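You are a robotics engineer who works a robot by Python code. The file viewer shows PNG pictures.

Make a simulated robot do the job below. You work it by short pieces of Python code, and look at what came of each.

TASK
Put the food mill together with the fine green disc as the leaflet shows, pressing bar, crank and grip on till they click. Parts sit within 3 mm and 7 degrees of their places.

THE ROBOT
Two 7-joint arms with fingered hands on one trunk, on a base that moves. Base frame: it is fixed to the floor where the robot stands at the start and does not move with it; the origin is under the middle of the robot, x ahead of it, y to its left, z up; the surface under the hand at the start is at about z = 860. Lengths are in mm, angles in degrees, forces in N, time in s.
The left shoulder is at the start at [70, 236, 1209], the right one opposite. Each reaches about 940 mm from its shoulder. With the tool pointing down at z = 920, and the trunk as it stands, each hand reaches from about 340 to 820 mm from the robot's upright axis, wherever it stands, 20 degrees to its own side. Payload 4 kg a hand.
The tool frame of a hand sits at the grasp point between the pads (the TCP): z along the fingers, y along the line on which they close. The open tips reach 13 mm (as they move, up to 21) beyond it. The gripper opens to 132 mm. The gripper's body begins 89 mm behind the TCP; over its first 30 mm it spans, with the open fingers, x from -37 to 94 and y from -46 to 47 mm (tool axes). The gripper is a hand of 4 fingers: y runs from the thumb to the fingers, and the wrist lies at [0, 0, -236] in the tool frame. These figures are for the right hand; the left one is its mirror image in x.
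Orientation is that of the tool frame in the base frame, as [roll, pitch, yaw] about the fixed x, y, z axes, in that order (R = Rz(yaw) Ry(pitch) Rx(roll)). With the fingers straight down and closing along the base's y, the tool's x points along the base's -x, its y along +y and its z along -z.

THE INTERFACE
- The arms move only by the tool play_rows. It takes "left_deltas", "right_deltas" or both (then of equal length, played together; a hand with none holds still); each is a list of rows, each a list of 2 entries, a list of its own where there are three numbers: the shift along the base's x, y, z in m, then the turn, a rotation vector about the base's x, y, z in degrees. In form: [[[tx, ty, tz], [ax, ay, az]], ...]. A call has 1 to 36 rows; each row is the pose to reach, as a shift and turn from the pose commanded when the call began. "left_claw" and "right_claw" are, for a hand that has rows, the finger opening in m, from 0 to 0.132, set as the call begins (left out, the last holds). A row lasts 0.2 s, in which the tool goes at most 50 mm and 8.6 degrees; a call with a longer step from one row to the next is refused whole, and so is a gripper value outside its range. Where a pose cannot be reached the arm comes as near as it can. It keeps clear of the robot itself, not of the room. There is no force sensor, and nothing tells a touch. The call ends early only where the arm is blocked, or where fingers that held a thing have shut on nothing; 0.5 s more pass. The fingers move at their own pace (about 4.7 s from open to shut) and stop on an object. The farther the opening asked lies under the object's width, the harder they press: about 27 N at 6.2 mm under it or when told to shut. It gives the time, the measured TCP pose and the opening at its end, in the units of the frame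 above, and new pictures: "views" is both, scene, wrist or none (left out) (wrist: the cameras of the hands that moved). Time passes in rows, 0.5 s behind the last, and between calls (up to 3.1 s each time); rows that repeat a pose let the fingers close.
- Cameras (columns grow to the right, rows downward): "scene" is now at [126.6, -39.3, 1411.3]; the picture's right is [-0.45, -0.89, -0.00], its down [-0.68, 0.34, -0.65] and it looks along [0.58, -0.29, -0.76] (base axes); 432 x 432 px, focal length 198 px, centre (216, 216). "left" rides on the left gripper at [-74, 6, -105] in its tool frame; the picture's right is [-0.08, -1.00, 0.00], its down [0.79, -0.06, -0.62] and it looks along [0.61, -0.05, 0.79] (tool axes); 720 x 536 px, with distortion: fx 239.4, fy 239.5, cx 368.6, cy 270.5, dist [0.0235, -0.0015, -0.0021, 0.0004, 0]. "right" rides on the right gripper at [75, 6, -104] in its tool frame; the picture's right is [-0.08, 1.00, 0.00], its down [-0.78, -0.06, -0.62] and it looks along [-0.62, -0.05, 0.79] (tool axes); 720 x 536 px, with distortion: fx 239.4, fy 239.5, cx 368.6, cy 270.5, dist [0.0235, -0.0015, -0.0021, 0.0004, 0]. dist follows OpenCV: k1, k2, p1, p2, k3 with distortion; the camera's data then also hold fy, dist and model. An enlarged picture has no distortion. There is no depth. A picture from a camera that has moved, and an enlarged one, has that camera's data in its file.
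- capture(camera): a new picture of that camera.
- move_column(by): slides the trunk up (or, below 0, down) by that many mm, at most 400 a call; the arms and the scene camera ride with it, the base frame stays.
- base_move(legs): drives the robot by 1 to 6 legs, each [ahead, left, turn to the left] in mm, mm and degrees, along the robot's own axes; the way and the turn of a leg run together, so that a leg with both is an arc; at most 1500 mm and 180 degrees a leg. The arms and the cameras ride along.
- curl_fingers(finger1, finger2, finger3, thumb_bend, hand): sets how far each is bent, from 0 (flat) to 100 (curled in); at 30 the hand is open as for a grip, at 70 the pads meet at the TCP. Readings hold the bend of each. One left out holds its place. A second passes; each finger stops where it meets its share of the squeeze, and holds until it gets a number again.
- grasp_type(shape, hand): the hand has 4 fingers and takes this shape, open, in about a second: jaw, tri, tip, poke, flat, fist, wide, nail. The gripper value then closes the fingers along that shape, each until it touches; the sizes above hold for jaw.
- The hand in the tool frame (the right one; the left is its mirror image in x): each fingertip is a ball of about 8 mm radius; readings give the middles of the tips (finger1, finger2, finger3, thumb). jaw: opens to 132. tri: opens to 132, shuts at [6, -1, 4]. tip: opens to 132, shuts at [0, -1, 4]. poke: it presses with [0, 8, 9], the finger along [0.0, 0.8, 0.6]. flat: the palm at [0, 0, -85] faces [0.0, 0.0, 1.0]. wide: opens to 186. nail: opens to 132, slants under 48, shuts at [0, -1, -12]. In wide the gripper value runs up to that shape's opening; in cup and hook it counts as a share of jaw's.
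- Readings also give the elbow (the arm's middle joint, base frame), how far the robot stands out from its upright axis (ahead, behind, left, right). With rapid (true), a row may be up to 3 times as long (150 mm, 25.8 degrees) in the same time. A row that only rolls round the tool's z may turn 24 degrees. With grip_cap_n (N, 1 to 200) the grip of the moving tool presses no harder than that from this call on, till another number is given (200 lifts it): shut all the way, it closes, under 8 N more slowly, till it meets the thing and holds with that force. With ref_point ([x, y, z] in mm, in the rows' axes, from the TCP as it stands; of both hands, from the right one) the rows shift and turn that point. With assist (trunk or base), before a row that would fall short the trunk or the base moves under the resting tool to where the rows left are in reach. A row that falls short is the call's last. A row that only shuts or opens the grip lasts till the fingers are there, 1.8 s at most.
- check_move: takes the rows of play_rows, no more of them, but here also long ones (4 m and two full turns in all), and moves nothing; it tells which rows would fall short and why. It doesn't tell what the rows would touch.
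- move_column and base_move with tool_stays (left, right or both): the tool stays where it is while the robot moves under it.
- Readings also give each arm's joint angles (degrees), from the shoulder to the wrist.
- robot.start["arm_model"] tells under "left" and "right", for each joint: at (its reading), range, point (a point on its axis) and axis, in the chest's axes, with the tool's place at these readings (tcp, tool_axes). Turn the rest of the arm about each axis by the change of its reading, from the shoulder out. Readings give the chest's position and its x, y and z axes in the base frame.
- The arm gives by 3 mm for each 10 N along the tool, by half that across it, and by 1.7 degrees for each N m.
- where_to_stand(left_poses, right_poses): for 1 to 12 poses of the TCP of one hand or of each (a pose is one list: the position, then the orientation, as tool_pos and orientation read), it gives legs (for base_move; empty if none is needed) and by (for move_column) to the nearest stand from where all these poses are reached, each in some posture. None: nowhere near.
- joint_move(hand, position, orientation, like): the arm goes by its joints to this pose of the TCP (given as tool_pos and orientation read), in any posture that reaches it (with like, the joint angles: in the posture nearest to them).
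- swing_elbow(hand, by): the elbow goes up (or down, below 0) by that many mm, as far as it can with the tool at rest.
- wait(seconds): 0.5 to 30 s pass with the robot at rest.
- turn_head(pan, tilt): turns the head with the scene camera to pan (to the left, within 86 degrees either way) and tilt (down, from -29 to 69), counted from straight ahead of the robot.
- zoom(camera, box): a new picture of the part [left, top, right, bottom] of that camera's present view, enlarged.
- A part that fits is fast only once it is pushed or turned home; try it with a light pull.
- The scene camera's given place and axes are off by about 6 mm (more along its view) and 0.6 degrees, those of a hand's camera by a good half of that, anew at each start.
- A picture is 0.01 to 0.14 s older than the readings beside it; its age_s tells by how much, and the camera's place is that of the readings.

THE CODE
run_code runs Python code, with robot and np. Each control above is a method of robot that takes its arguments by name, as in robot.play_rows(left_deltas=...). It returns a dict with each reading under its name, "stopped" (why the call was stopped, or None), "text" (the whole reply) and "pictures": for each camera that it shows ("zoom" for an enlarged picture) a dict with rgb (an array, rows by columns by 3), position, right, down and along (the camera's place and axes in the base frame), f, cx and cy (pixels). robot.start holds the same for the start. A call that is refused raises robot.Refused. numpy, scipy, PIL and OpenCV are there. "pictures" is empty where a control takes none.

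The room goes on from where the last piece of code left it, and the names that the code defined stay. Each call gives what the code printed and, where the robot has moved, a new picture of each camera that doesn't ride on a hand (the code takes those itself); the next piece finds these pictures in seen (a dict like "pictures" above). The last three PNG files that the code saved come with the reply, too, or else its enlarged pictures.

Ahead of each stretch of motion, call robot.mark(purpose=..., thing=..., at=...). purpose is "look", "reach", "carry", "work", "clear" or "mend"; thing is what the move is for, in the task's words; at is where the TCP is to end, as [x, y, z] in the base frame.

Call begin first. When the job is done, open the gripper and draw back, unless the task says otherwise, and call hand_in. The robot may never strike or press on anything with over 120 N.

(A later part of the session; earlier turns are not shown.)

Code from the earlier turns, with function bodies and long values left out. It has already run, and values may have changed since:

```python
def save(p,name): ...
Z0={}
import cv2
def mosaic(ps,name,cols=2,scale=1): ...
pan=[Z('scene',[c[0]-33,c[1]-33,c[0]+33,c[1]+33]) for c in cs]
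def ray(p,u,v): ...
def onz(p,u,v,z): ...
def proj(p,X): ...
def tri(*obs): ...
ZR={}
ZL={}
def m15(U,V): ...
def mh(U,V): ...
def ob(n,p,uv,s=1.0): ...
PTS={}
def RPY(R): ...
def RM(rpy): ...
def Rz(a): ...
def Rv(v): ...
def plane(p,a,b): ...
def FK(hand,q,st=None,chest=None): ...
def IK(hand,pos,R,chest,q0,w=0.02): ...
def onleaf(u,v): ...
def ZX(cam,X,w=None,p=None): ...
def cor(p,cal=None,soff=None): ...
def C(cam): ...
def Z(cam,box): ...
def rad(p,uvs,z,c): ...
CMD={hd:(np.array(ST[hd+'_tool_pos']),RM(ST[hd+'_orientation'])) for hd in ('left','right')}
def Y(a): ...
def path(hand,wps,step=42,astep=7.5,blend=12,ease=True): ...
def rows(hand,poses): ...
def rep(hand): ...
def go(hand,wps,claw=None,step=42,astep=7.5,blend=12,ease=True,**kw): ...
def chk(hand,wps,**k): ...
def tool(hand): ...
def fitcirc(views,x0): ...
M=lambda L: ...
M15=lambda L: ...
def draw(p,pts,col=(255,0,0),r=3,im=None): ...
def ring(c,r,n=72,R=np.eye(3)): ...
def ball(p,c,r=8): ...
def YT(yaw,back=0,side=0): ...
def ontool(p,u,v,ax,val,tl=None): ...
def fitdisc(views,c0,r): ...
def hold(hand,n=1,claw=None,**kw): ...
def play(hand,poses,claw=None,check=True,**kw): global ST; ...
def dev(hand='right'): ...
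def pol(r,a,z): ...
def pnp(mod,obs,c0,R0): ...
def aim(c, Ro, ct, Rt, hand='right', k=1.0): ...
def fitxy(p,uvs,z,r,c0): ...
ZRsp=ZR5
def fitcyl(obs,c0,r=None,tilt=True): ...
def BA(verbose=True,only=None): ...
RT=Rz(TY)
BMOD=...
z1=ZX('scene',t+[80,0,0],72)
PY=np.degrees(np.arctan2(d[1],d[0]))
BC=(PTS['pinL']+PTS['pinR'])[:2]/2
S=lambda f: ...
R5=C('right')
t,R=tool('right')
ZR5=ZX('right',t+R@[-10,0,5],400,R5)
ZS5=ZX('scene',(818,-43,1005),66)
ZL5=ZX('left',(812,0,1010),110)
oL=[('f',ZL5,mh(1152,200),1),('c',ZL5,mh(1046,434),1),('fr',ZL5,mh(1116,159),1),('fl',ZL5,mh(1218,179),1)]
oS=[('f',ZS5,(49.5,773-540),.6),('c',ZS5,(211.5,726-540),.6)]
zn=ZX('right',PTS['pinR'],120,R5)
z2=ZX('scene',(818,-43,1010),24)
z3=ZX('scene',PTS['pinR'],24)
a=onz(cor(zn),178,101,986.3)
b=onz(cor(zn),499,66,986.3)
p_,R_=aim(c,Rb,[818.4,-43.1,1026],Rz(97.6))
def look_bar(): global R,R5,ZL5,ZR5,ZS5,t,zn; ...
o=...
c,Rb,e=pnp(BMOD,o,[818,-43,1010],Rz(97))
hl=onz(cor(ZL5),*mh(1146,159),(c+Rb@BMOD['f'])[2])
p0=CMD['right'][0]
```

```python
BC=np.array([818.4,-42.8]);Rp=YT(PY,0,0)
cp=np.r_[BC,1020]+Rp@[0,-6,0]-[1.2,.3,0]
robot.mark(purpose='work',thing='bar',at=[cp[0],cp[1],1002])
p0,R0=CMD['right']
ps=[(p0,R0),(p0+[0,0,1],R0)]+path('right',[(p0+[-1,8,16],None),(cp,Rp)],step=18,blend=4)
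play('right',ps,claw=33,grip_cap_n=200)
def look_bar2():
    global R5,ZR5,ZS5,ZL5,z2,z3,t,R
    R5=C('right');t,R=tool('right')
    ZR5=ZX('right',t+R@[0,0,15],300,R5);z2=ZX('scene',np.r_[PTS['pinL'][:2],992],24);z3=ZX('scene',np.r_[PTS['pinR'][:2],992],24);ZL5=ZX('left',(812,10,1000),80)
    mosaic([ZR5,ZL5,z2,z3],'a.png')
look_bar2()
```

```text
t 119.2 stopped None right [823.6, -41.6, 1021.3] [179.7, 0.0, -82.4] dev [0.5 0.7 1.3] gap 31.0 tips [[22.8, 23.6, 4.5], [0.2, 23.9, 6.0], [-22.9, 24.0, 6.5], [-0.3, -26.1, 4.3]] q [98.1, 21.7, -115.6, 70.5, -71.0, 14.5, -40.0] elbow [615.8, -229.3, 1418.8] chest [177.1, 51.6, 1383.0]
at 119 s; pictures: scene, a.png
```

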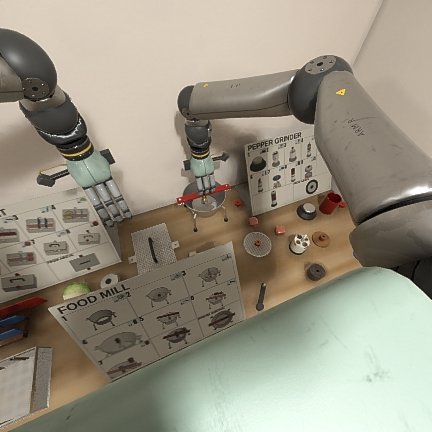

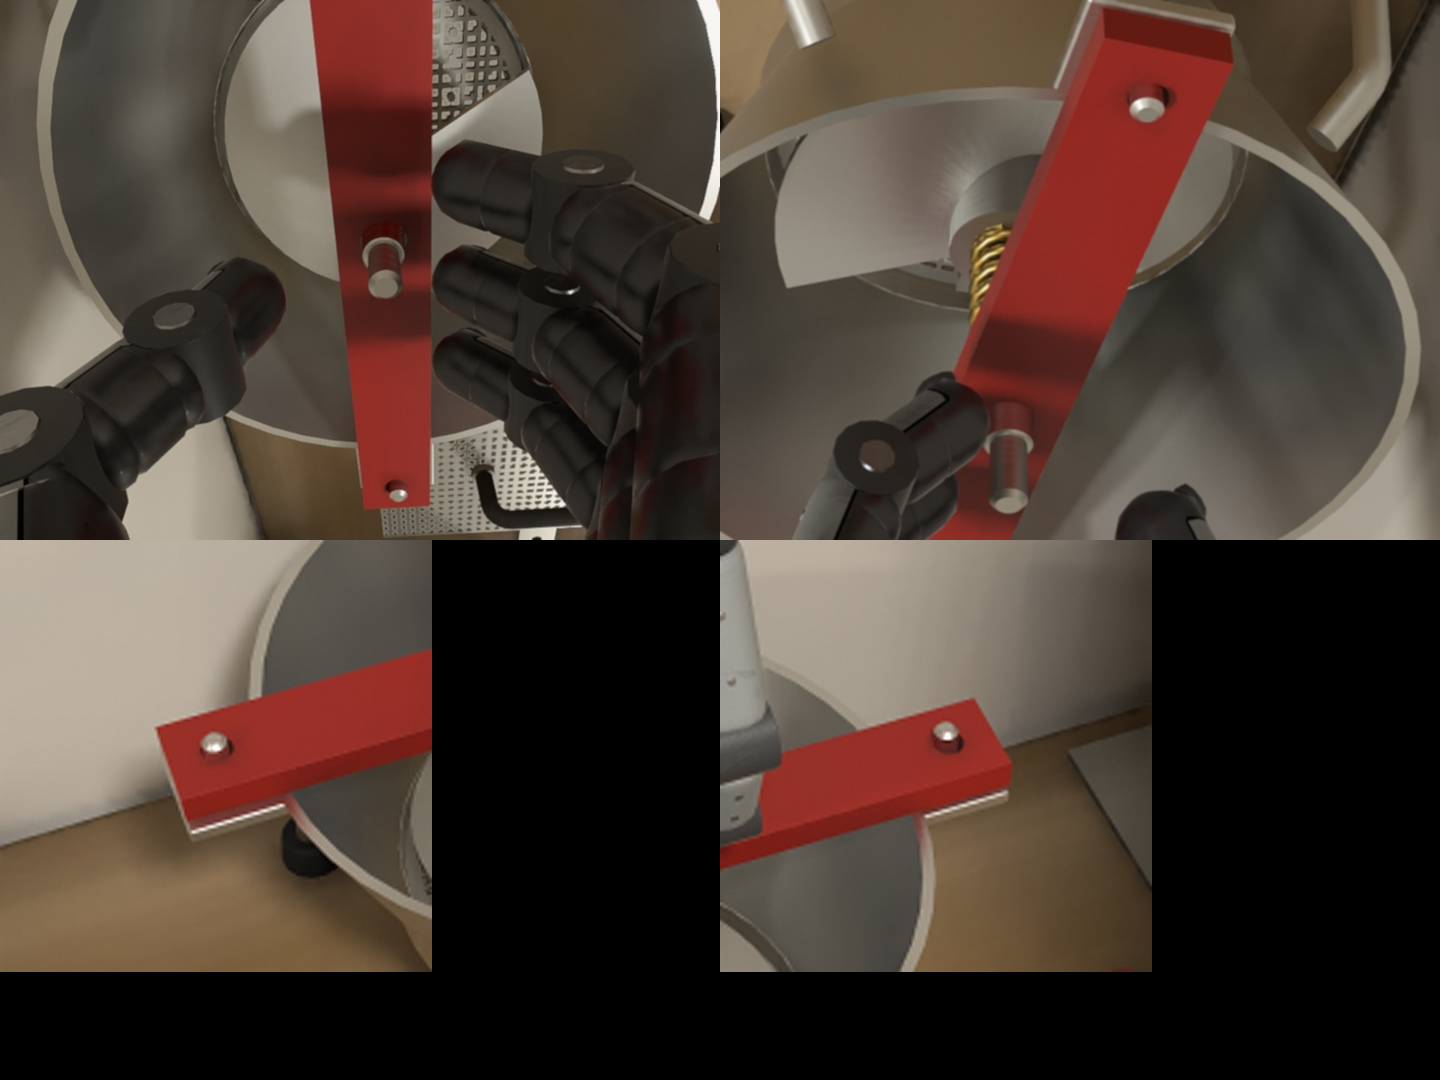

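```python
def zat(p,uv,xy):
    o,d=ray(cor(p),*uv);s=(np.array(xy[:2])-o[:2])@d[:2]/(d[:2]@d[:2]);return (o+s*d)[2]
pl_=onz(cor(ZL5),*mh(1147,110),999.5)
print('hole z',zat(ZL5,mh(1148,96),pl_),zat(z2,(216,750-540),onz(cor(z2),214,741-540,999.5)),zat(z3,(948-720,741-540),onz(cor(z3),947-720,731-540,999.5)))
PRE=dict(L=ZL5,z2=z2,z3=z3,Lz=ZX('left',np.r_[PTS['pinL'][:2],990],40))
ST=robot.curl_fingers(finger1=70,finger3=70,hand='right');rep('right')
p0=CMD['right'][0]
go('right',[((p0[0],p0[1],1004),None)],step=5)
look_bar2()
```

```text
hole z 996.0093190063701 996.2113801885805 995.9770262525269
t 120.1 stopped None right [823.6, -41.7, 1021.3] [179.7, 0.0, -82.4] dev [0.5 0.6 1.3] gap 26.3 tips [[22.9, 8.6, 4.8], [0.2, 23.9, 6.0], [-22.7, 9.2, 6.7], [-0.3, -26.1, 4.3]] q [98.2, 21.8, -115.6, 70.5, -71.0, 14.5, -40.0] elbow [615.8, -229.3, 1418.8] chest [177.2, 51.6, 1383.0]
t 121.8 stopped None right [823.0, -41.6, 1006.0] [179.8, 0.2, -82.3] dev [-0.1  0.7  2. ] gap 25.7 tips [[22.9, 8.6, 4.8], [0.2, 23.9, 6.0], [-22.5, 7.2, 5.2], [-0.3, -26.1, 4.3]] q [96.6, 21.4, -115.9, 69.5, -69.8, 14.0, -40.4] elbow [615.6, -224.0, 1407.3] chest [175.6, 52.2, 1382.6]
at 122 s; pictures: scene, a.png
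```

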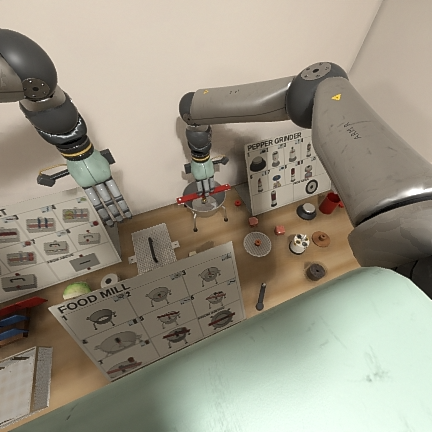

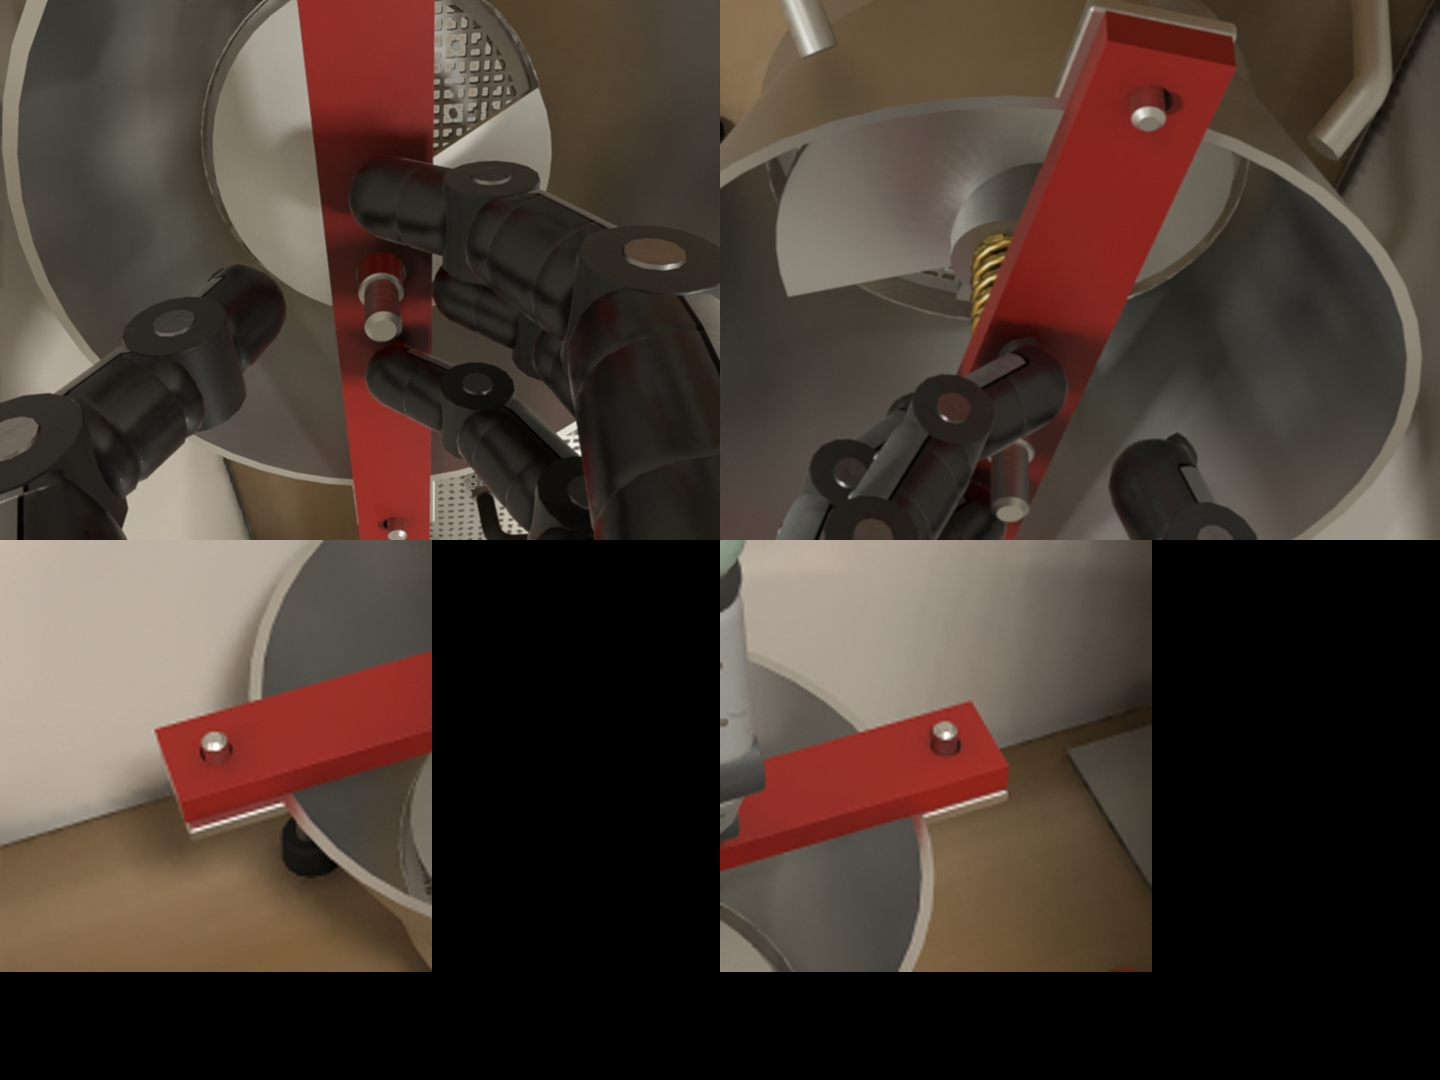

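```python
go('right',[((p0[0],p0[1],998.5),None)],step=3)
LzP=ZX('left',np.r_[PTS['pinL'][:2],990],40);z3P=ZX('scene',np.r_[PTS['pinR'][:2],992],24)
cq=np.r_[BC,1014]+Rp@[0,1,0]-[.4,.6,0]
go('right',[((p0[0],p0[1],1010),None),(cq,YT(PY,0,2.8))],step=8,blend=1)
Lz=ZX('left',np.r_[PTS['pinL'][:2],990],40);z3=ZX('scene',np.r_[PTS['pinR'][:2],992],24)
mosaic([PRE['Lz'],LzP,Lz,PRE['z3'],z3P,z3],'a.png',3,.8)
```

```text
t 123.1 stopped None right [822.9, -41.6, 1006.0] [179.8, 0.3, -82.3] dev [-0.2  0.7  7.5] gap 25.6 tips [[22.9, 8.6, 4.8], [0.2, 23.9, 6.0], [-23.4, 7.1, 4.8], [-0.3, -26.1, 4.3]] q [96.4, 21.2, -115.9, 68.8, -69.8, 14.3, -40.8] elbow [618.9, -225.3, 1406.6] chest [171.9, 50.9, 1381.0]
t 124.6 stopped None right [817.9, -44.4, 1013.7] [177.0, 0.2, -82.4] dev [ 0.9 -0.9 -0.3] gap 25.4 tips [[22.9, 8.6, 4.8], [0.2, 23.9, 6.0], [-22.8, 7.9, 5.0], [-0.3, -26.1, 4.3]] q [97.2, 20.5, -115.9, 67.7, -72.3, 17.0, -41.7] elbow [616.9, -221.6, 1411.1] chest [177.0, 51.9, 1382.8]
at 125 s; pictures: scene, a.png
```

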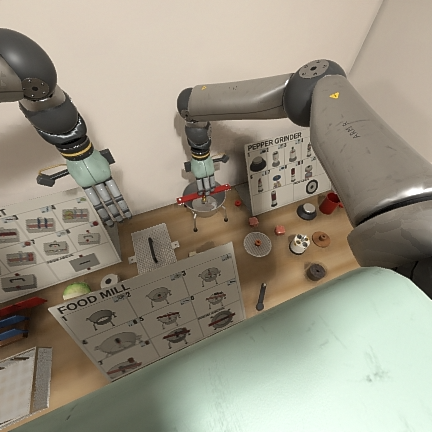

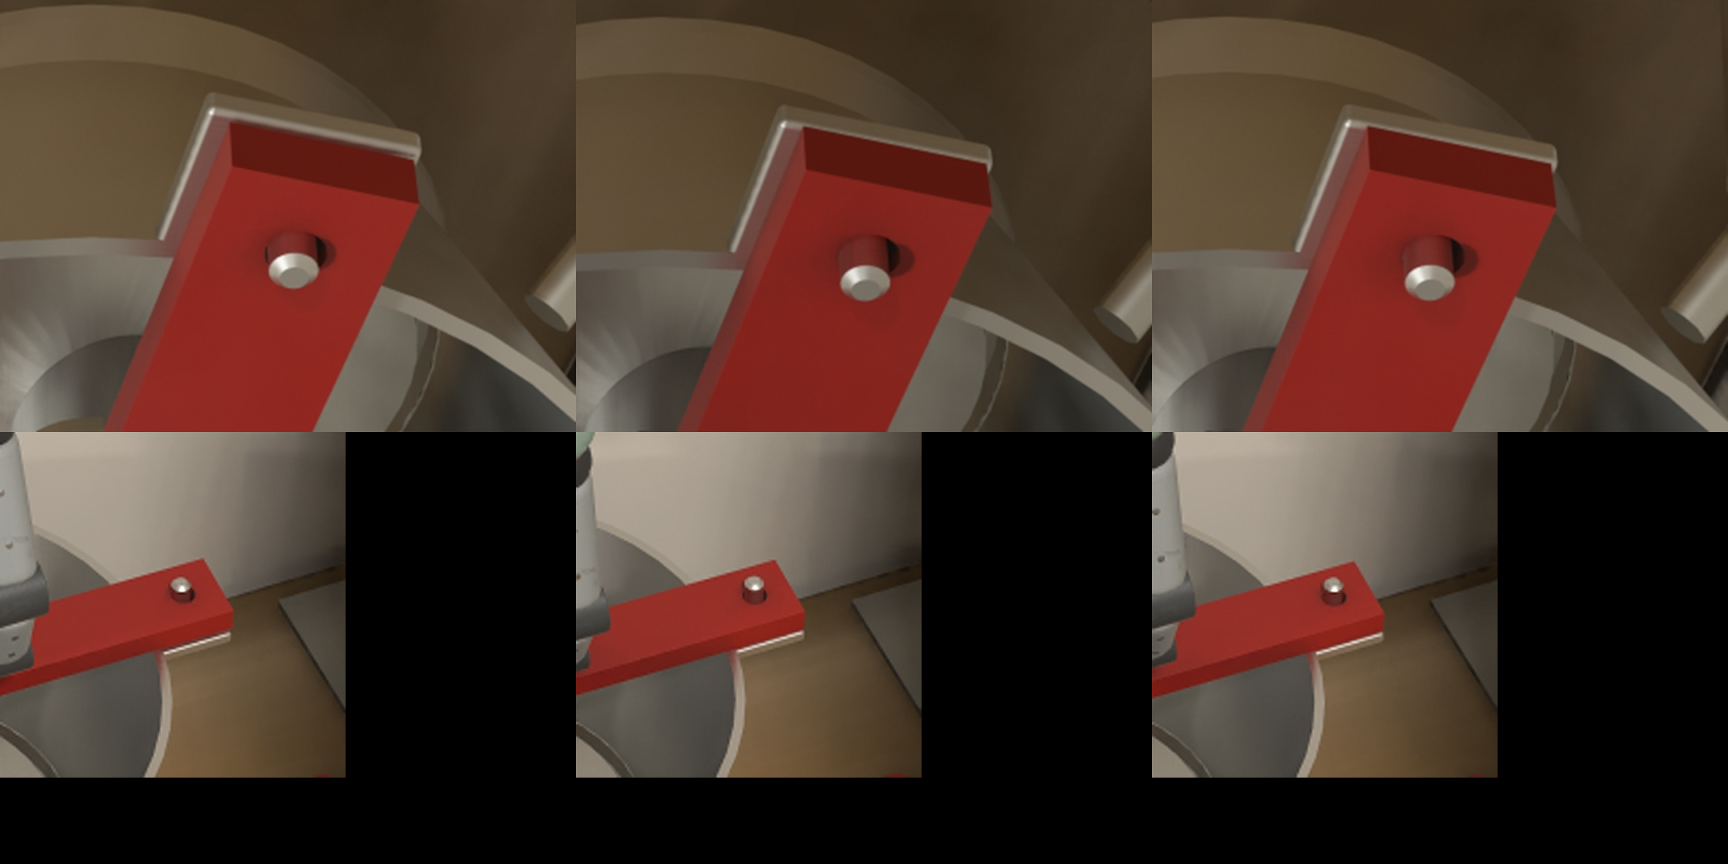

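```python
robot.mark(purpose='work',thing='bar',at=[cq[0],cq[1],996])
p1,R1=CMD['right']
play('right',[(p1,R1),(p1,R1)]+path('right',[((p1[0],p1[1],993.5),None)],step=8),claw=33)
hold('right',1,claw=0,grip_cap_n=4)
LzA=ZX('left',np.r_[PTS['pinL'][:2],990],40);z3A=ZX('scene',np.r_[PTS['pinR'][:2],992],24)
go('right',[((p1[0],p1[1],996.8),None)],step=2)
Lz=ZX('left',np.r_[PTS['pinL'][:2],990],40);z3=ZX('scene',np.r_[PTS['pinR'][:2],992],24)
t,R=tool('right');ZR5=ZX('right',t,300)
mosaic([LzA,Lz,ZR5,z3A,z3],'a.png',3,.8)
```

```text
t 126.1 stopped None right [817.9, -43.5, 993.6] [177.0, 0.1, -82.5] dev [0.9 0.  0.1] gap 31.4 tips [[22.7, 23.6, 4.4], [0.2, 23.9, 6.0], [-22.6, 23.6, 5.2], [-0.3, -26.1, 4.3]] q [95.1, 19.9, -116.4, 66.4, -70.8, 16.1, -41.9] elbow [616.7, -214.9, 1395.8] chest [176.9, 51.9, 1382.8]
t 127.3 stopped None right [817.6, -43.5, 993.3] [177.0, 0.2, -82.5] dev [ 0.6  0.  -0.2] gap 19.9 tips [[22.7, 17.8, 4.6], [-0.4, 18.0, 5.5], [-22.7, 18.6, 5.4], [0.0, -20.5, 3.9]] q [95.1, 20.0, -116.4, 66.4, -70.7, 16.2, -42.0] elbow [618.0, -217.2, 1398.7] chest [176.5, 52.2, 1382.8]
t 128.2 stopped None right [817.7, -43.4, 994.0] [177.0, 0.2, -82.6] dev [ 0.7  0.1 -2.8] gap 20.3 tips [[22.7, 17.8, 4.6], [-0.4, 18.0, 5.5], [-22.7, 18.6, 5.4], [-0.2, -19.7, 3.5]] q [95.2, 19.9, -116.3, 66.4, -70.9, 16.2, -41.9] elbow [617.4, -217.3, 1399.3] chest [177.0, 51.8, 1382.7]
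at 128 s; pictures: scene, a.png
```

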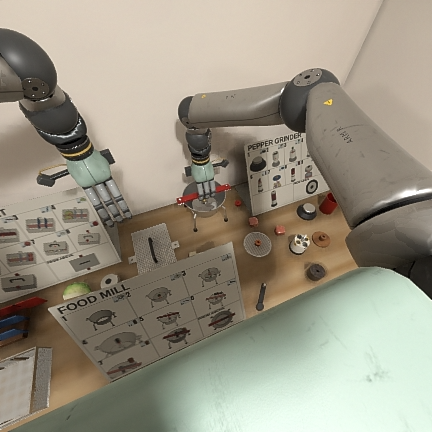

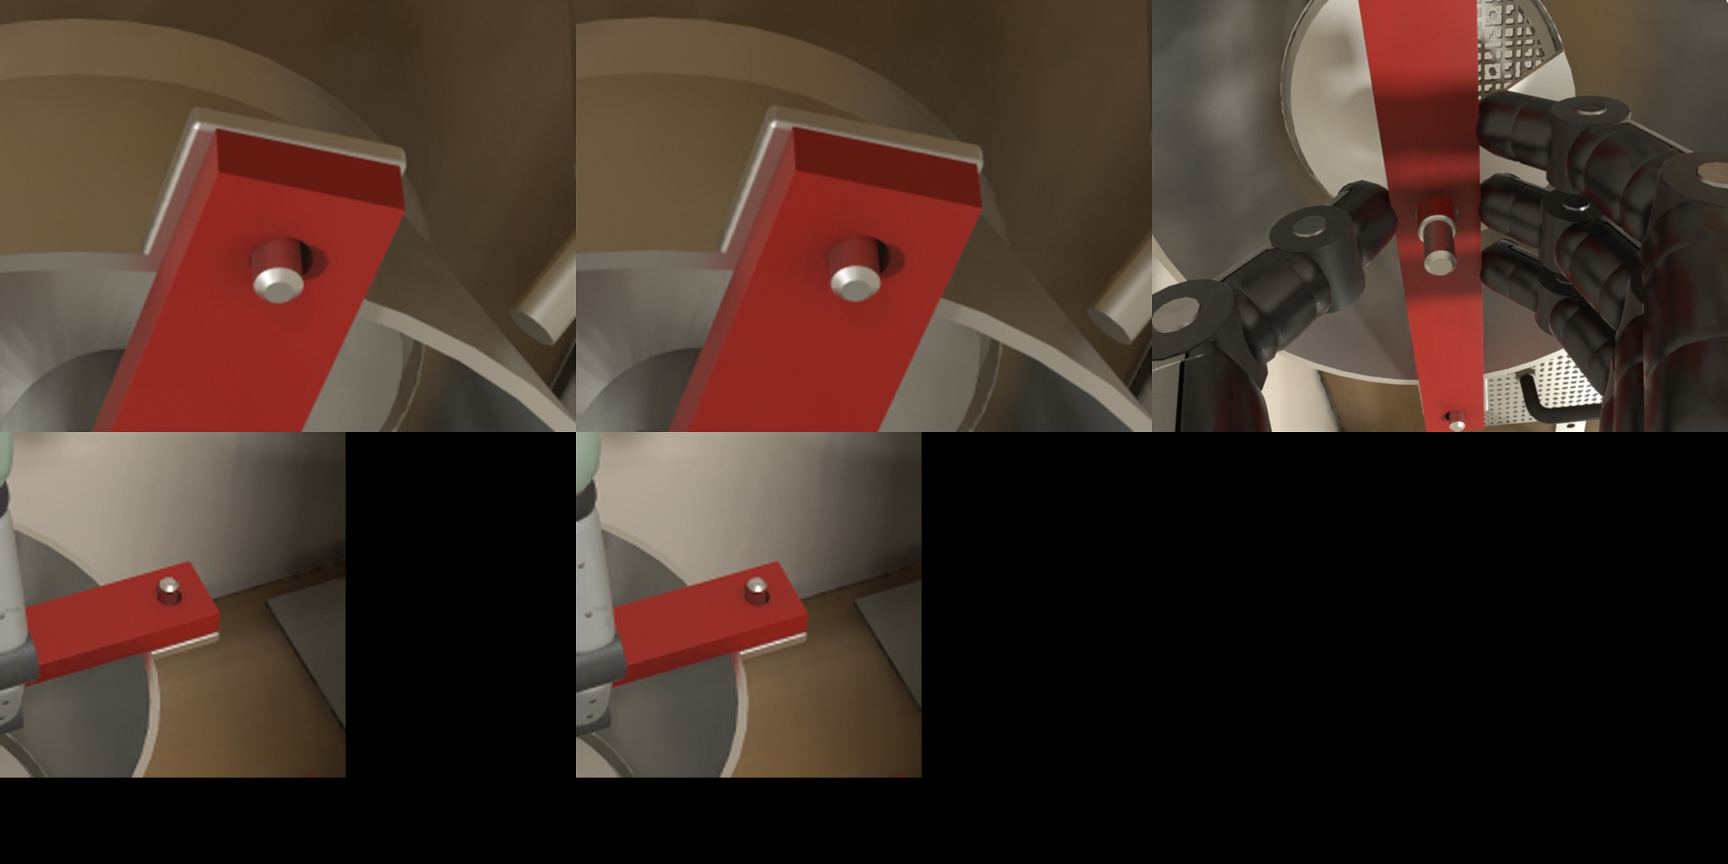

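```python
pxy=onz(cor(ZRsp),654,67,888)
print('pin base z',zat(ZRsp,(620,42),pxy),zat(ZR['crank'],mh(283,844),onz(cor(ZR['crank']),*mh(321,854),888)),zat(Z0['crank'],m15(972,351),onz(cor(Z0['crank']),*m15(972,320),888)))
print('hub r',rad(ZL['crank'],M([(887,429),(949,425)]),881,PTS['chub']),'pin r',rad(ZRsp,[(627,67),(679,62)],887,pxy))
def crop(p,b,s=3): return cv2.resize(np.array(p['rgb']).astype(np.uint8)[b[1]:b[3],b[0]:b[2]],None,fx=s,fy=s,interpolation=cv2.INTER_CUBIC)
def gam(im,g=.55): return (255*(im/255.)**g).astype(np.uint8)
mosaic([gam(crop(ZR['crank'],[200,30,600,360],2)),gam(crop(pan[5],[330,125,420,190],8)),gam(crop(pan[6],[90,195,290,320],4)),gam(crop(pan[5],[170,150,300,240],6))],'a.png')
for z in (872,874,876):
    a=onz(cor(ZL['crank']),*mh(980,305),z);b=onz(cor(ZL['crank']),*mh(1010,335),z);print(z,(a-b)@Rz(-33.3))
```

```text
pin base z 871.6169475516147 870.4184861286598 868.4333916736747
hub r [11.3 12.1] pin r [4.  4.3]
872 [ 0.7 17.1  0. ]
874 [ 0.7 17.   0. ]
876 [ 0.7 16.9  0. ]
at 128 s; pictures: a.png
```

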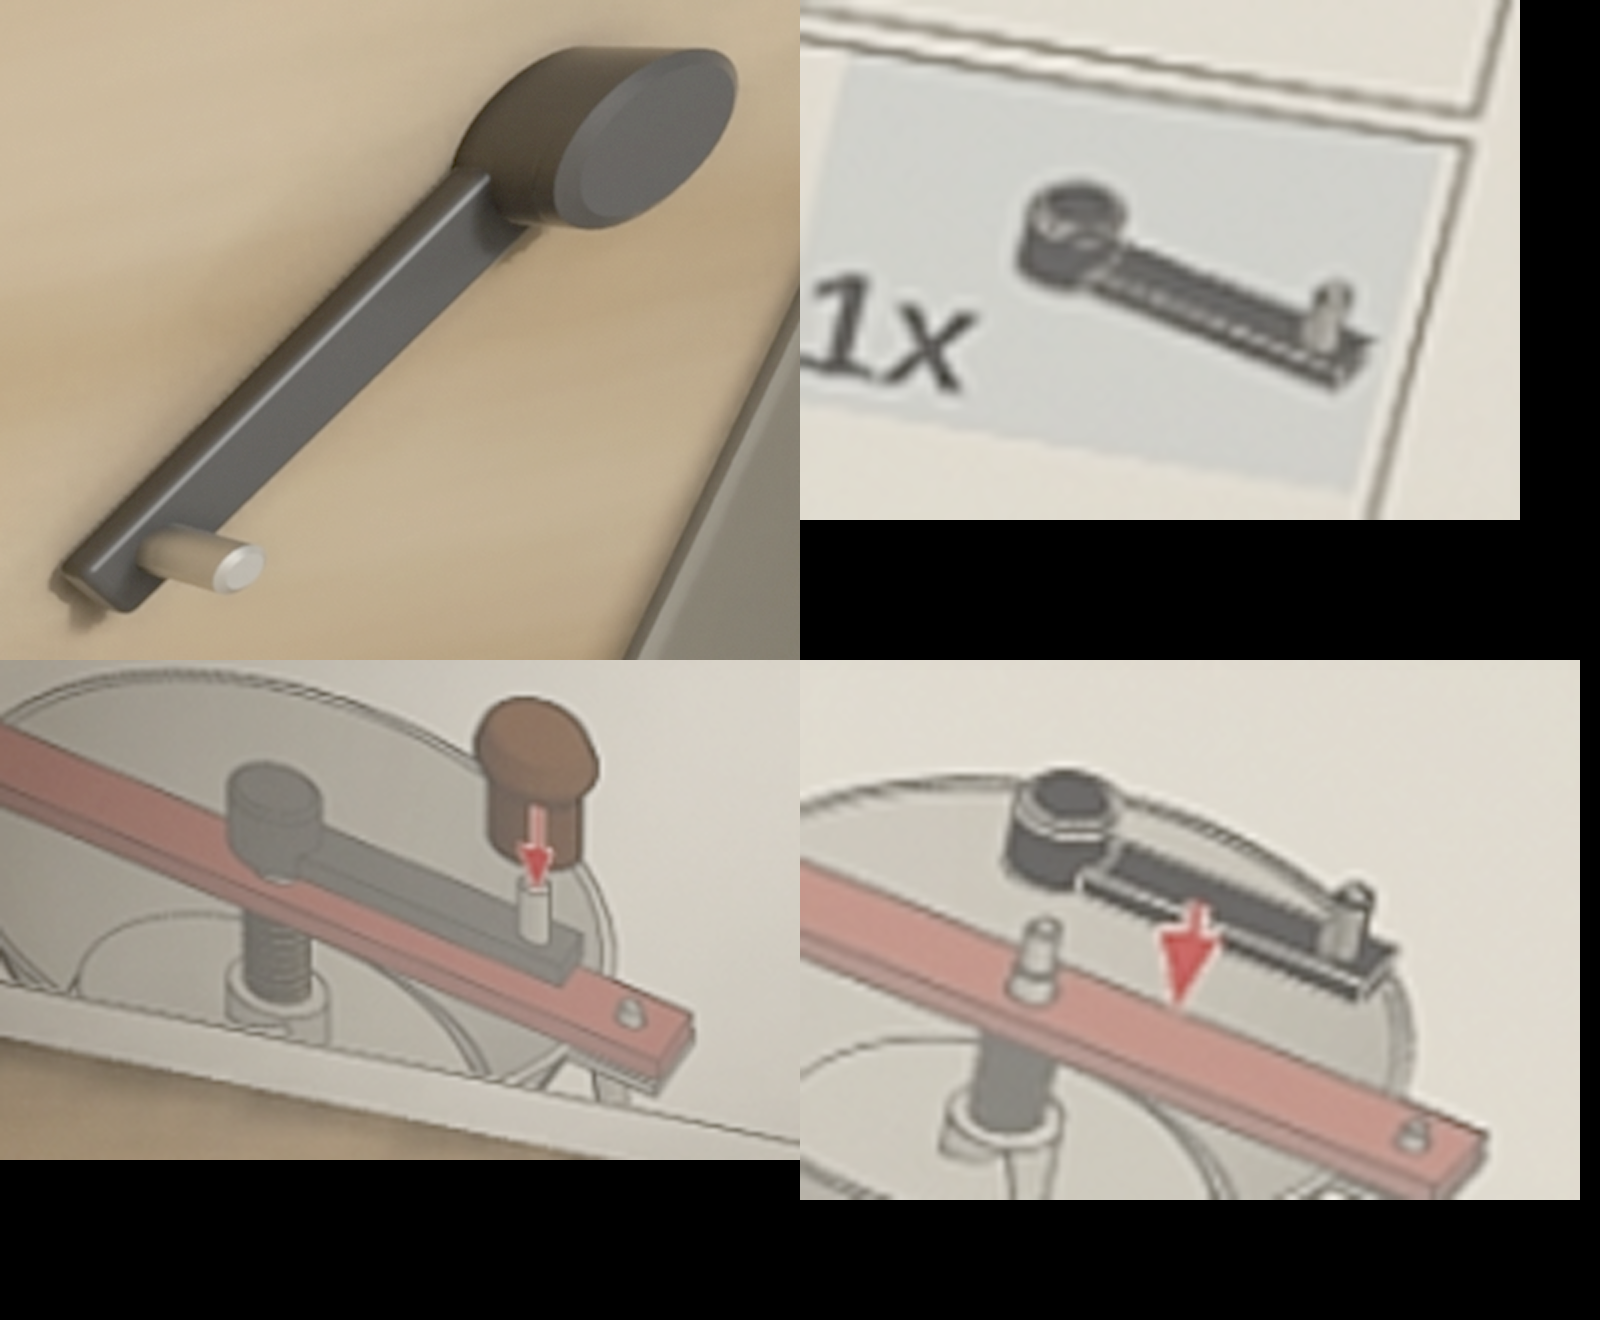

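```python
d=PTS['cpin']-PTS['chub'];cy=np.degrees(np.arctan2(d[1],d[0]));print(cy,np.linalg.norm(d[:2]),PTS['chub']@RT,PTS['leafTR']@RT)
tg=PTS['chub']+Rz(cy)[:,0]*30.3;tg[2]=914;Rg=Y(cy+90)
robot.mark(purpose='clear',thing='bar',at=[817,-43,1036])
p1,R1=CMD['right']
play('right',[(p1+[0,0,dz],R1) for dz in (-1,-1,2,12,28,40)],claw=40,grip_cap_n=200)
R5=C('right');ZRs=ZX('right',(818,-43,1010),120,R5);ZLs=ZX('left',(818,-43,1005),60);ZSs=ZX('scene',(818,-43,1000),66)
robot.mark(purpose='reach',thing='crank',at=[tg[0],tg[1],882])
go('right',[((660,-190,1025),Y(80)),((465,-200,955),Y(60)),(tg+[2,-6,10],Rg),(tg-[1.5,0,0],Rg)],claw=101,blend=12)
R5=C('right');t,R=tool('right')
ZR5=ZX('right',np.r_[tg[:2],880],300,R5);z1=ZX('scene',t+[0,0,30],110)
mosaic([R5,ZR5,z1,ZRs,ZLs,ZSs],'a.png')
```

```text
-33.36257608017789 69.98737160653393 [ 374.5 -185.9  882.1] [ 509.9 -130.4 1125.8]
t 130.0 stopped None right [819.5, -42.9, 1037.0] [177.1, 0.1, -82.5] dev [2.5 0.6 0.2] gap 39.3 tips [[23.6, 28.2, 4.9], [0.8, 28.7, 5.9], [-22.9, 28.0, 6.4], [0.2, -29.3, 3.9]] q [100.6, 20.4, -118.0, 69.3, -72.2, 19.8, -40.5] elbow [615.3, -221.9, 1432.8] chest [176.9, 51.9, 1383.1]
right hand would fall short: row 12, 13, 14 (row 12: joint 4 at its end (1 is at the shoulder); short by 9.0 mm and 1.0 degrees; another posture of the arm reaches the last pose; with assist the robot looks for a place from which the rows are in reach)
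right fingertips at the last pose, as now bent (base frame): [[385.0, -154.0, 909.0], [397.0, -135.0, 908.0], [410.0, -116.0, 908.0], [445.0, -166.0, 910.0]]
Traceback (most recent call last):
  File "code80", line 8, in <module>
    go('right',[((660,-190,1025),Y(80)),((465,-200,955),Y(60)),(tg+[2,-6,10],Rg),(tg-[1.5,0,0],Rg)],claw=101,blend=12)
    ~~^^^^^^^^^^^^^^^^^^^^^^^^^^^^^^^^^^^^^^^^^^^^^^^^^^^^^^^^^^^^^^^^^^^^^^^^^^^^^^^^^^^^^^^^^^^^^^^^^^^^^^^^^^^^^^^^
  File "code17", line 36, in go
    return play(hand,path(hand,wps,step,astep,blend,ease),claw,**kw)
  File "code40", line 6, in play
    if 'every row is in reach' not in c: print(c);raise RuntimeError('would fall short; not moved')
                                                  ^^^^^^^^^^^^^^^^^^^^^^^^^^^^^^^^^^^^^^^^^^^^^^^^^
RuntimeError: would fall short; not moved
at 130 s; pictures: scene, 460_zoom.png, 462_zoom.png, 464_zoom.png
```

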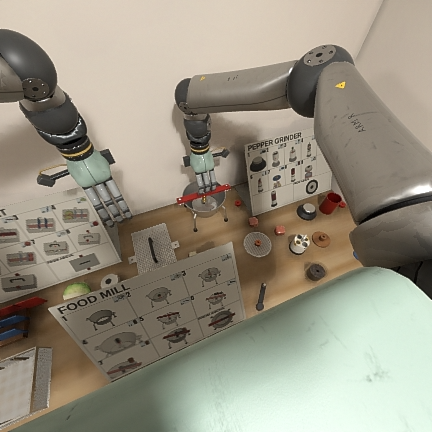

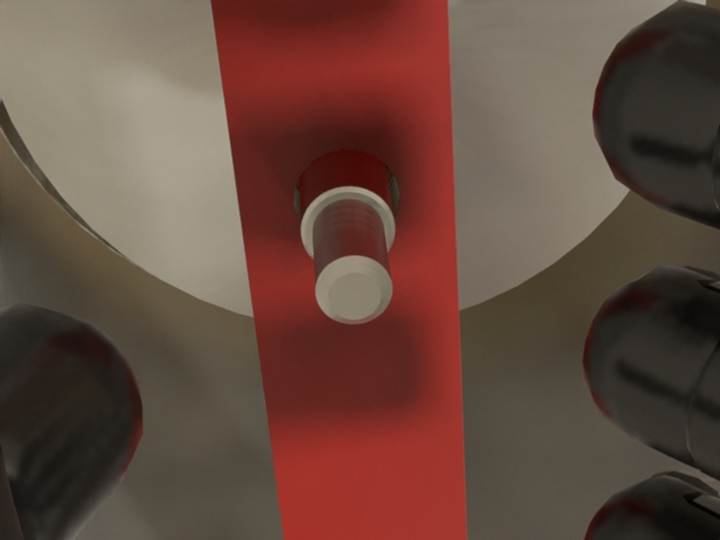

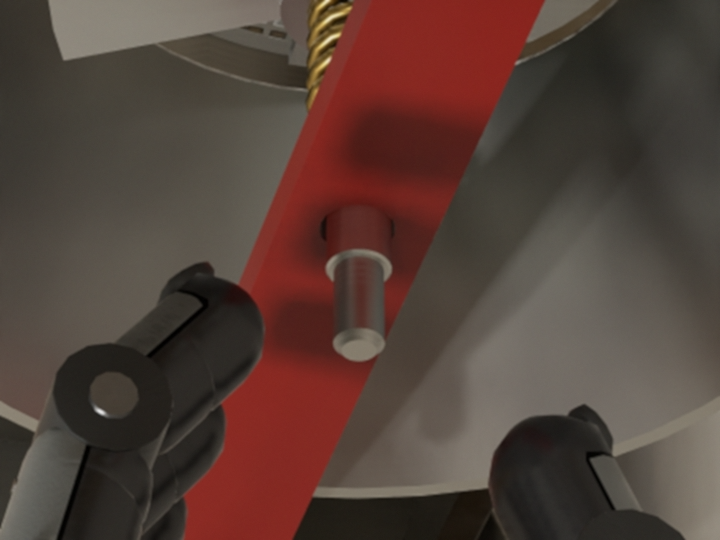

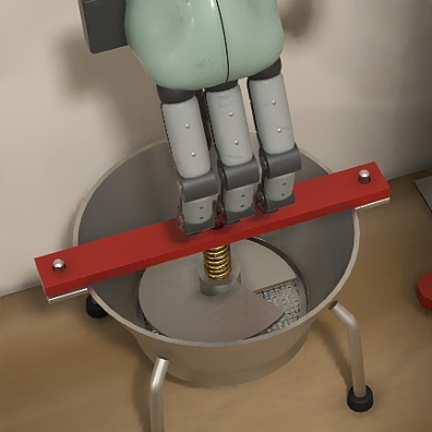

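```python
SH,e=tri((cor(ZRs),354,295),(cor(ZLs),358.5,349));print('shaft top',SH,e,'shoulder',zat(ZLs,(359,266),SH))
W=[((660,-190,1030),Y(80)),((475,-200,950),Y(60)),(tg+[3,-6,6],Rg),(tg-[1.5,0,4],Rg)]
chk('right',[(np.array(w[0])-[0,0,60],w[1]) for w in W]+[(tg-[0,0,92],Rg)])
ch=(np.array(ST['chest position'])+[0,0,60],np.array(ST['chest axes']).T)
for s in ([80,50,-125,135,-55,-30,30],[70,50,-110,135,-70,-30,30]):
    q,e=IK('right',np.r_[tg[:2],882],Rg,ch,np.array(s,float));pts=FK('right',q,chest=ch)[2];print(q,e,pts[3],pts[4],pts[5])
```

```text
shaft top [ 818.1  -44.1 1017.7] [0.8 0.8] shoulder 1002.7857518803623
every row is in reach
right fingertips at the last pose, as now bent (base frame): [[386.0, -154.0, 817.0], [399.0, -135.0, 816.0], [412.0, -116.0, 816.0], [447.0, -166.0, 818.0]]
[  69.7   50.1 -132.8  128.7  -44.6  -44.    16.3] 0.010260620107311588 [ 526.9 -388.3 1340.1] [ 473.6 -166.2 1174.8] [ 421.5 -150.2 1118.4]
[  58.7   55.4 -118.4  128.3  -51.7  -45.8   12.5] 0.015808584044836094 [ 491.9 -412.1 1316.7] [ 474.1 -170.2 1173.1] [ 421.5 -150.2 1118.4]
at 130 s; pictures: scene
```

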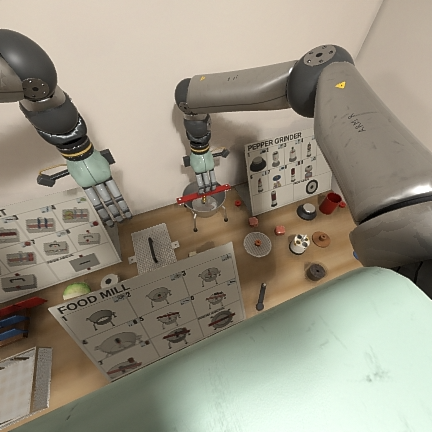

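```python
ST=robot.move_column(by=60)
for hd in CMD: CMD[hd]=(CMD[hd][0]+[0,0,60],CMD[hd][1])
rep('right');rep('left')
go('right',W,claw=101,blend=12)
R5=C('right');t,R=tool('right')
ZR5=ZX('right',np.r_[tg[:2],880],300,R5);z1=ZX('scene',t+[0,0,30],110)
mosaic([R5,ZR5,z1],'a.png')
```

```text
t 131.3 stopped None right [818.9, -43.9, 1096.1] [177.1, 0.1, -82.4] dev [ 1.9 -0.4 -0.7] gap 39.4 tips [[23.6, 28.2, 4.9], [0.8, 28.7, 5.9], [-22.9, 28.0, 6.4], [0.2, -29.3, 3.9]] q [100.5, 20.3, -118.0, 69.2, -72.1, 19.8, -40.5] elbow [615.0, -217.8, 1487.2] chest [177.4, 52.1, 1444.8]
t 131.3 stopped None left [705.0, 225.7, 1223.9] [179.9, -0.1, -72.1] dev [-1.   3.7 -1.1] gap 131.7 tips [[-22.7, 73.4, 5.3], [0.4, 74.2, 4.9], [22.8, 74.1, 5.4], [0.5, -76.4, 3.7]] q [121.2, 18.3, -119.1, 94.6, -69.2, 27.8, -6.3] elbow [490.7, 419.3, 1606.9] chest [177.4, 52.1, 1444.8]
t 134.9 stopped None right [421.5, -151.1, 909.0] [179.9, -0.1, -123.1] dev [ 1.5 -0.9 -1. ] gap 99.8 tips [[22.7, 58.1, 5.5], [0.3, 58.1, 4.6], [-23.1, 57.3, 5.4], [-0.5, -60.7, 4.3]] q [65.9, 54.2, -122.5, 133.4, -56.4, -44.6, 20.7] elbow [507.1, -407.7, 1336.1] chest [175.3, 50.0, 1442.3]
at 135 s; pictures: scene, a.png
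```

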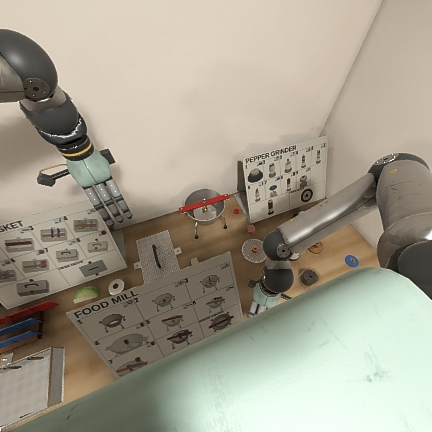

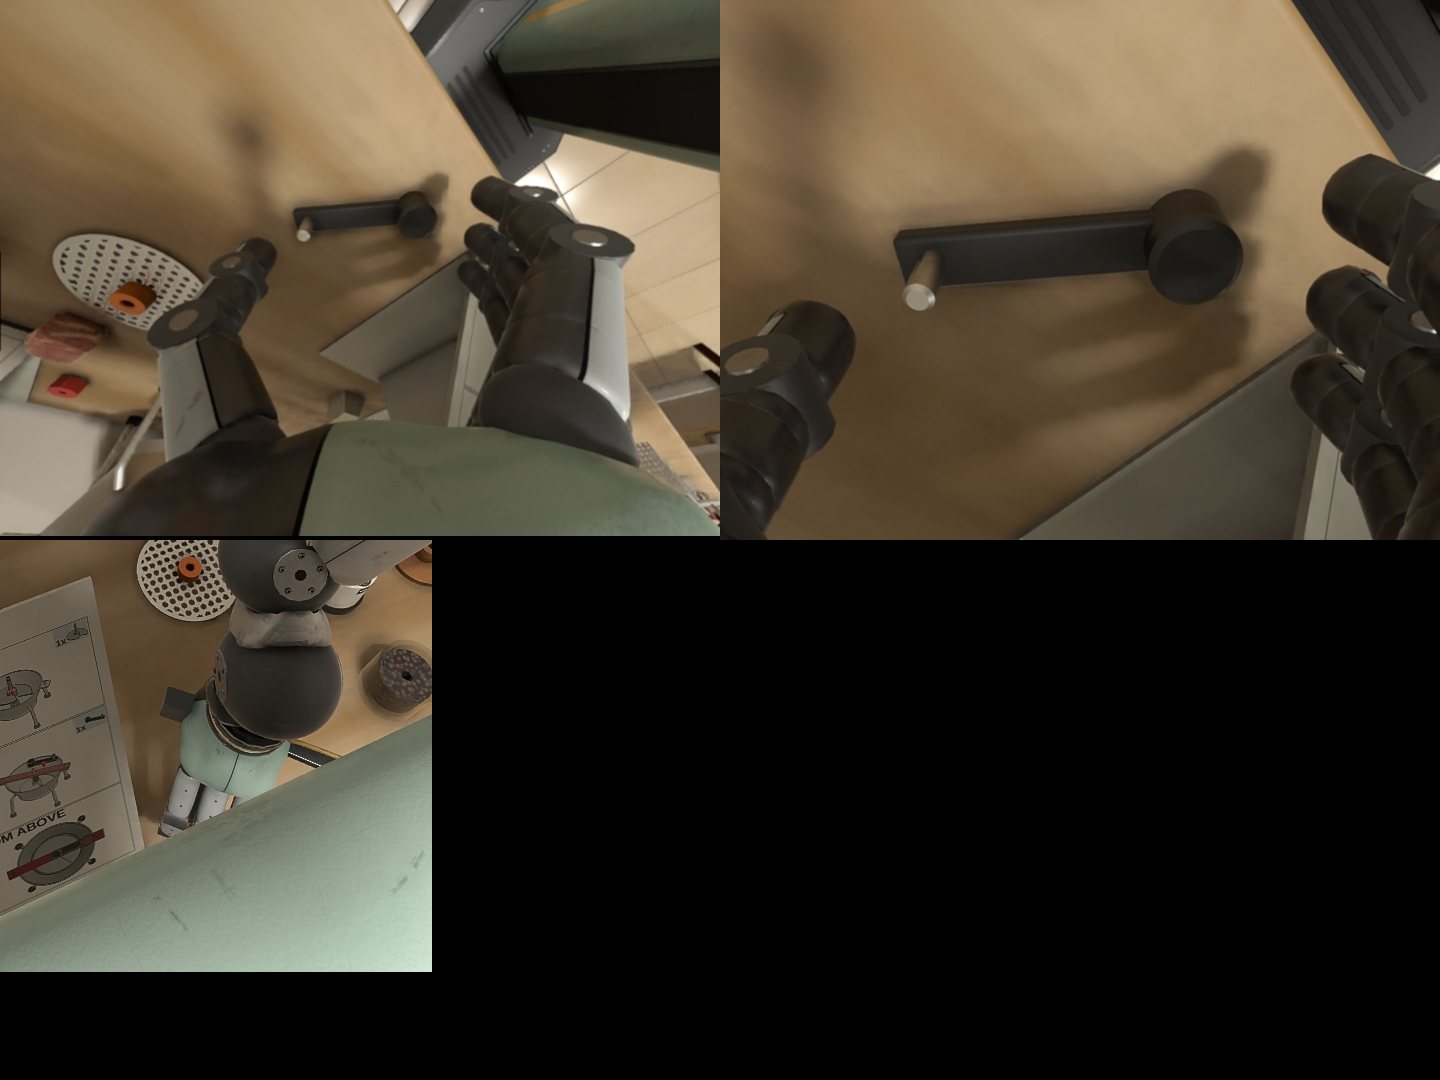

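```python
a=onz(cor(ZR5),*mh(918,297),888);b=onz(cor(ZR5),*mh(1197,263),882.3);print(R.T@(a-t),R.T@(b-t))
print('leaf edge',onz(cor(ZR5),*mh(1310,340),864)@RT,onz(cor(ZR5),*mh(1020,539),864)@RT,'f3',(R@np.array(ST['right_fingertips'][2])+t)@RT)
ZRcr0=ZR5
m=b+(a-b)*30.3/70;off=m-t;off[2]=882.6-t[2];print(off)
go('right',[(CMD['right'][0]+off+[0,0,-.5],None)],step=9)
R5=C('right');t,R=tool('right')
ZR5=ZX('right',t+[0,0,-5],300,R5);mosaic([ZR5],'a.png',1);print(R.T@(a-t),R.T@(b-t))
```

```text
[ -1.2 -40.9  20.9] [-0.4 30.  26.8]
leaf edge [ 369.8 -130.6  864. ] [ 510.5 -129.5  864. ] f3 [ 369.  -151.8  903.7]
[  0.9   0.3 -26.4]
t 136.5 stopped None right [422.0, -150.5, 884.0] [179.8, -0.1, -123.1] dev [ 1.  -0.5  0.9] gap 99.8 tips [[22.7, 58.1, 5.5], [0.3, 58.1, 4.6], [-23.1, 57.3, 5.4], [-0.5, -60.7, 4.3]] q [62.6, 53.4, -122.7, 128.9, -51.2, -45.2, 15.2] elbow [502.5, -405.8, 1323.6] chest [175.1, 50.1, 1442.3]
[ -0.4 -40.8  -4.1] [ 0.4 30.1  1.8]
at 137 s; pictures: scene, a.png
```

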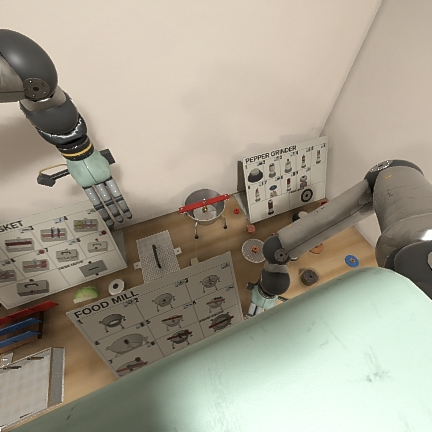

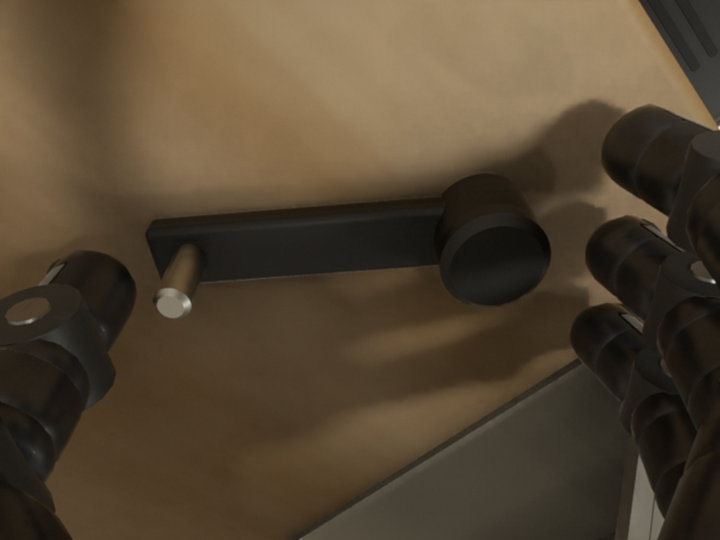

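```python
ZRcr1=ZR5;TLcr1=tool('right')
a=onz(cor(ZR5),171,307,888);b=onz(cor(ZR5),498,264,882.3);print(R.T@(a-t),R.T@(b-t))
p1,R1=CMD['right']
play('right',[(p1+[0,0,-1],YT(cy+90,0,-.7))]*6,claw=79,grip_cap_n=7.5)
t,R=tool('right');print(np.array(ST['right_fingertips'])@R.T+t);za=ZX('right',t+[0,0,-5],300)
robot.mark(purpose='carry',thing='crank',at=[822,-73,1024])
go('right',[(p1+[3,-3,24],None)],step=9)
R5=C('right');t,R=tool('right')
ZR5=ZX('right',t+[0,0,-5],300,R5);mosaic([za,ZR5],'a.png')
```

```text
[ -0.6 -41.1  -4.1] [ 0.6 29.9  1.8]
t 138.2 stopped None right [421.1, -149.5, 884.0] [-179.4, 0.2, -123.4] dev [0.1 0.5 1.9] gap 75.2 tips [[22.9, 41.6, 4.9], [-0.4, 48.9, 5.3], [-22.6, 42.0, 4.3], [-0.2, -50.5, 2.9]] q [62.2, 53.2, -122.8, 129.0, -50.9, -46.4, 15.6] elbow [503.2, -404.1, 1319.6] chest [175.1, 49.9, 1442.3]
[[ 373.8 -145.7  878.6]
 [ 380.6 -122.3  878.2]
 [ 398.5 -107.5  879.3]
 [ 463.4 -177.1  881.6]]
t 139.5 stopped None right [425.7, -152.8, 909.6] [-179.4, 0.3, -123.4] dev [1.7 0.2 2.5] gap 75.6 tips [[22.8, 43.7, 5.1], [-0.4, 48.9, 5.3], [-23.4, 43.0, 5.0], [-0.1, -51.0, 3.1]] q [65.2, 55.0, -121.7, 133.1, -56.1, -45.2, 19.7] elbow [503.0, -411.6, 1336.5] chest [175.1, 50.0, 1442.3]
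at 140 s; pictures: scene, a.png
```

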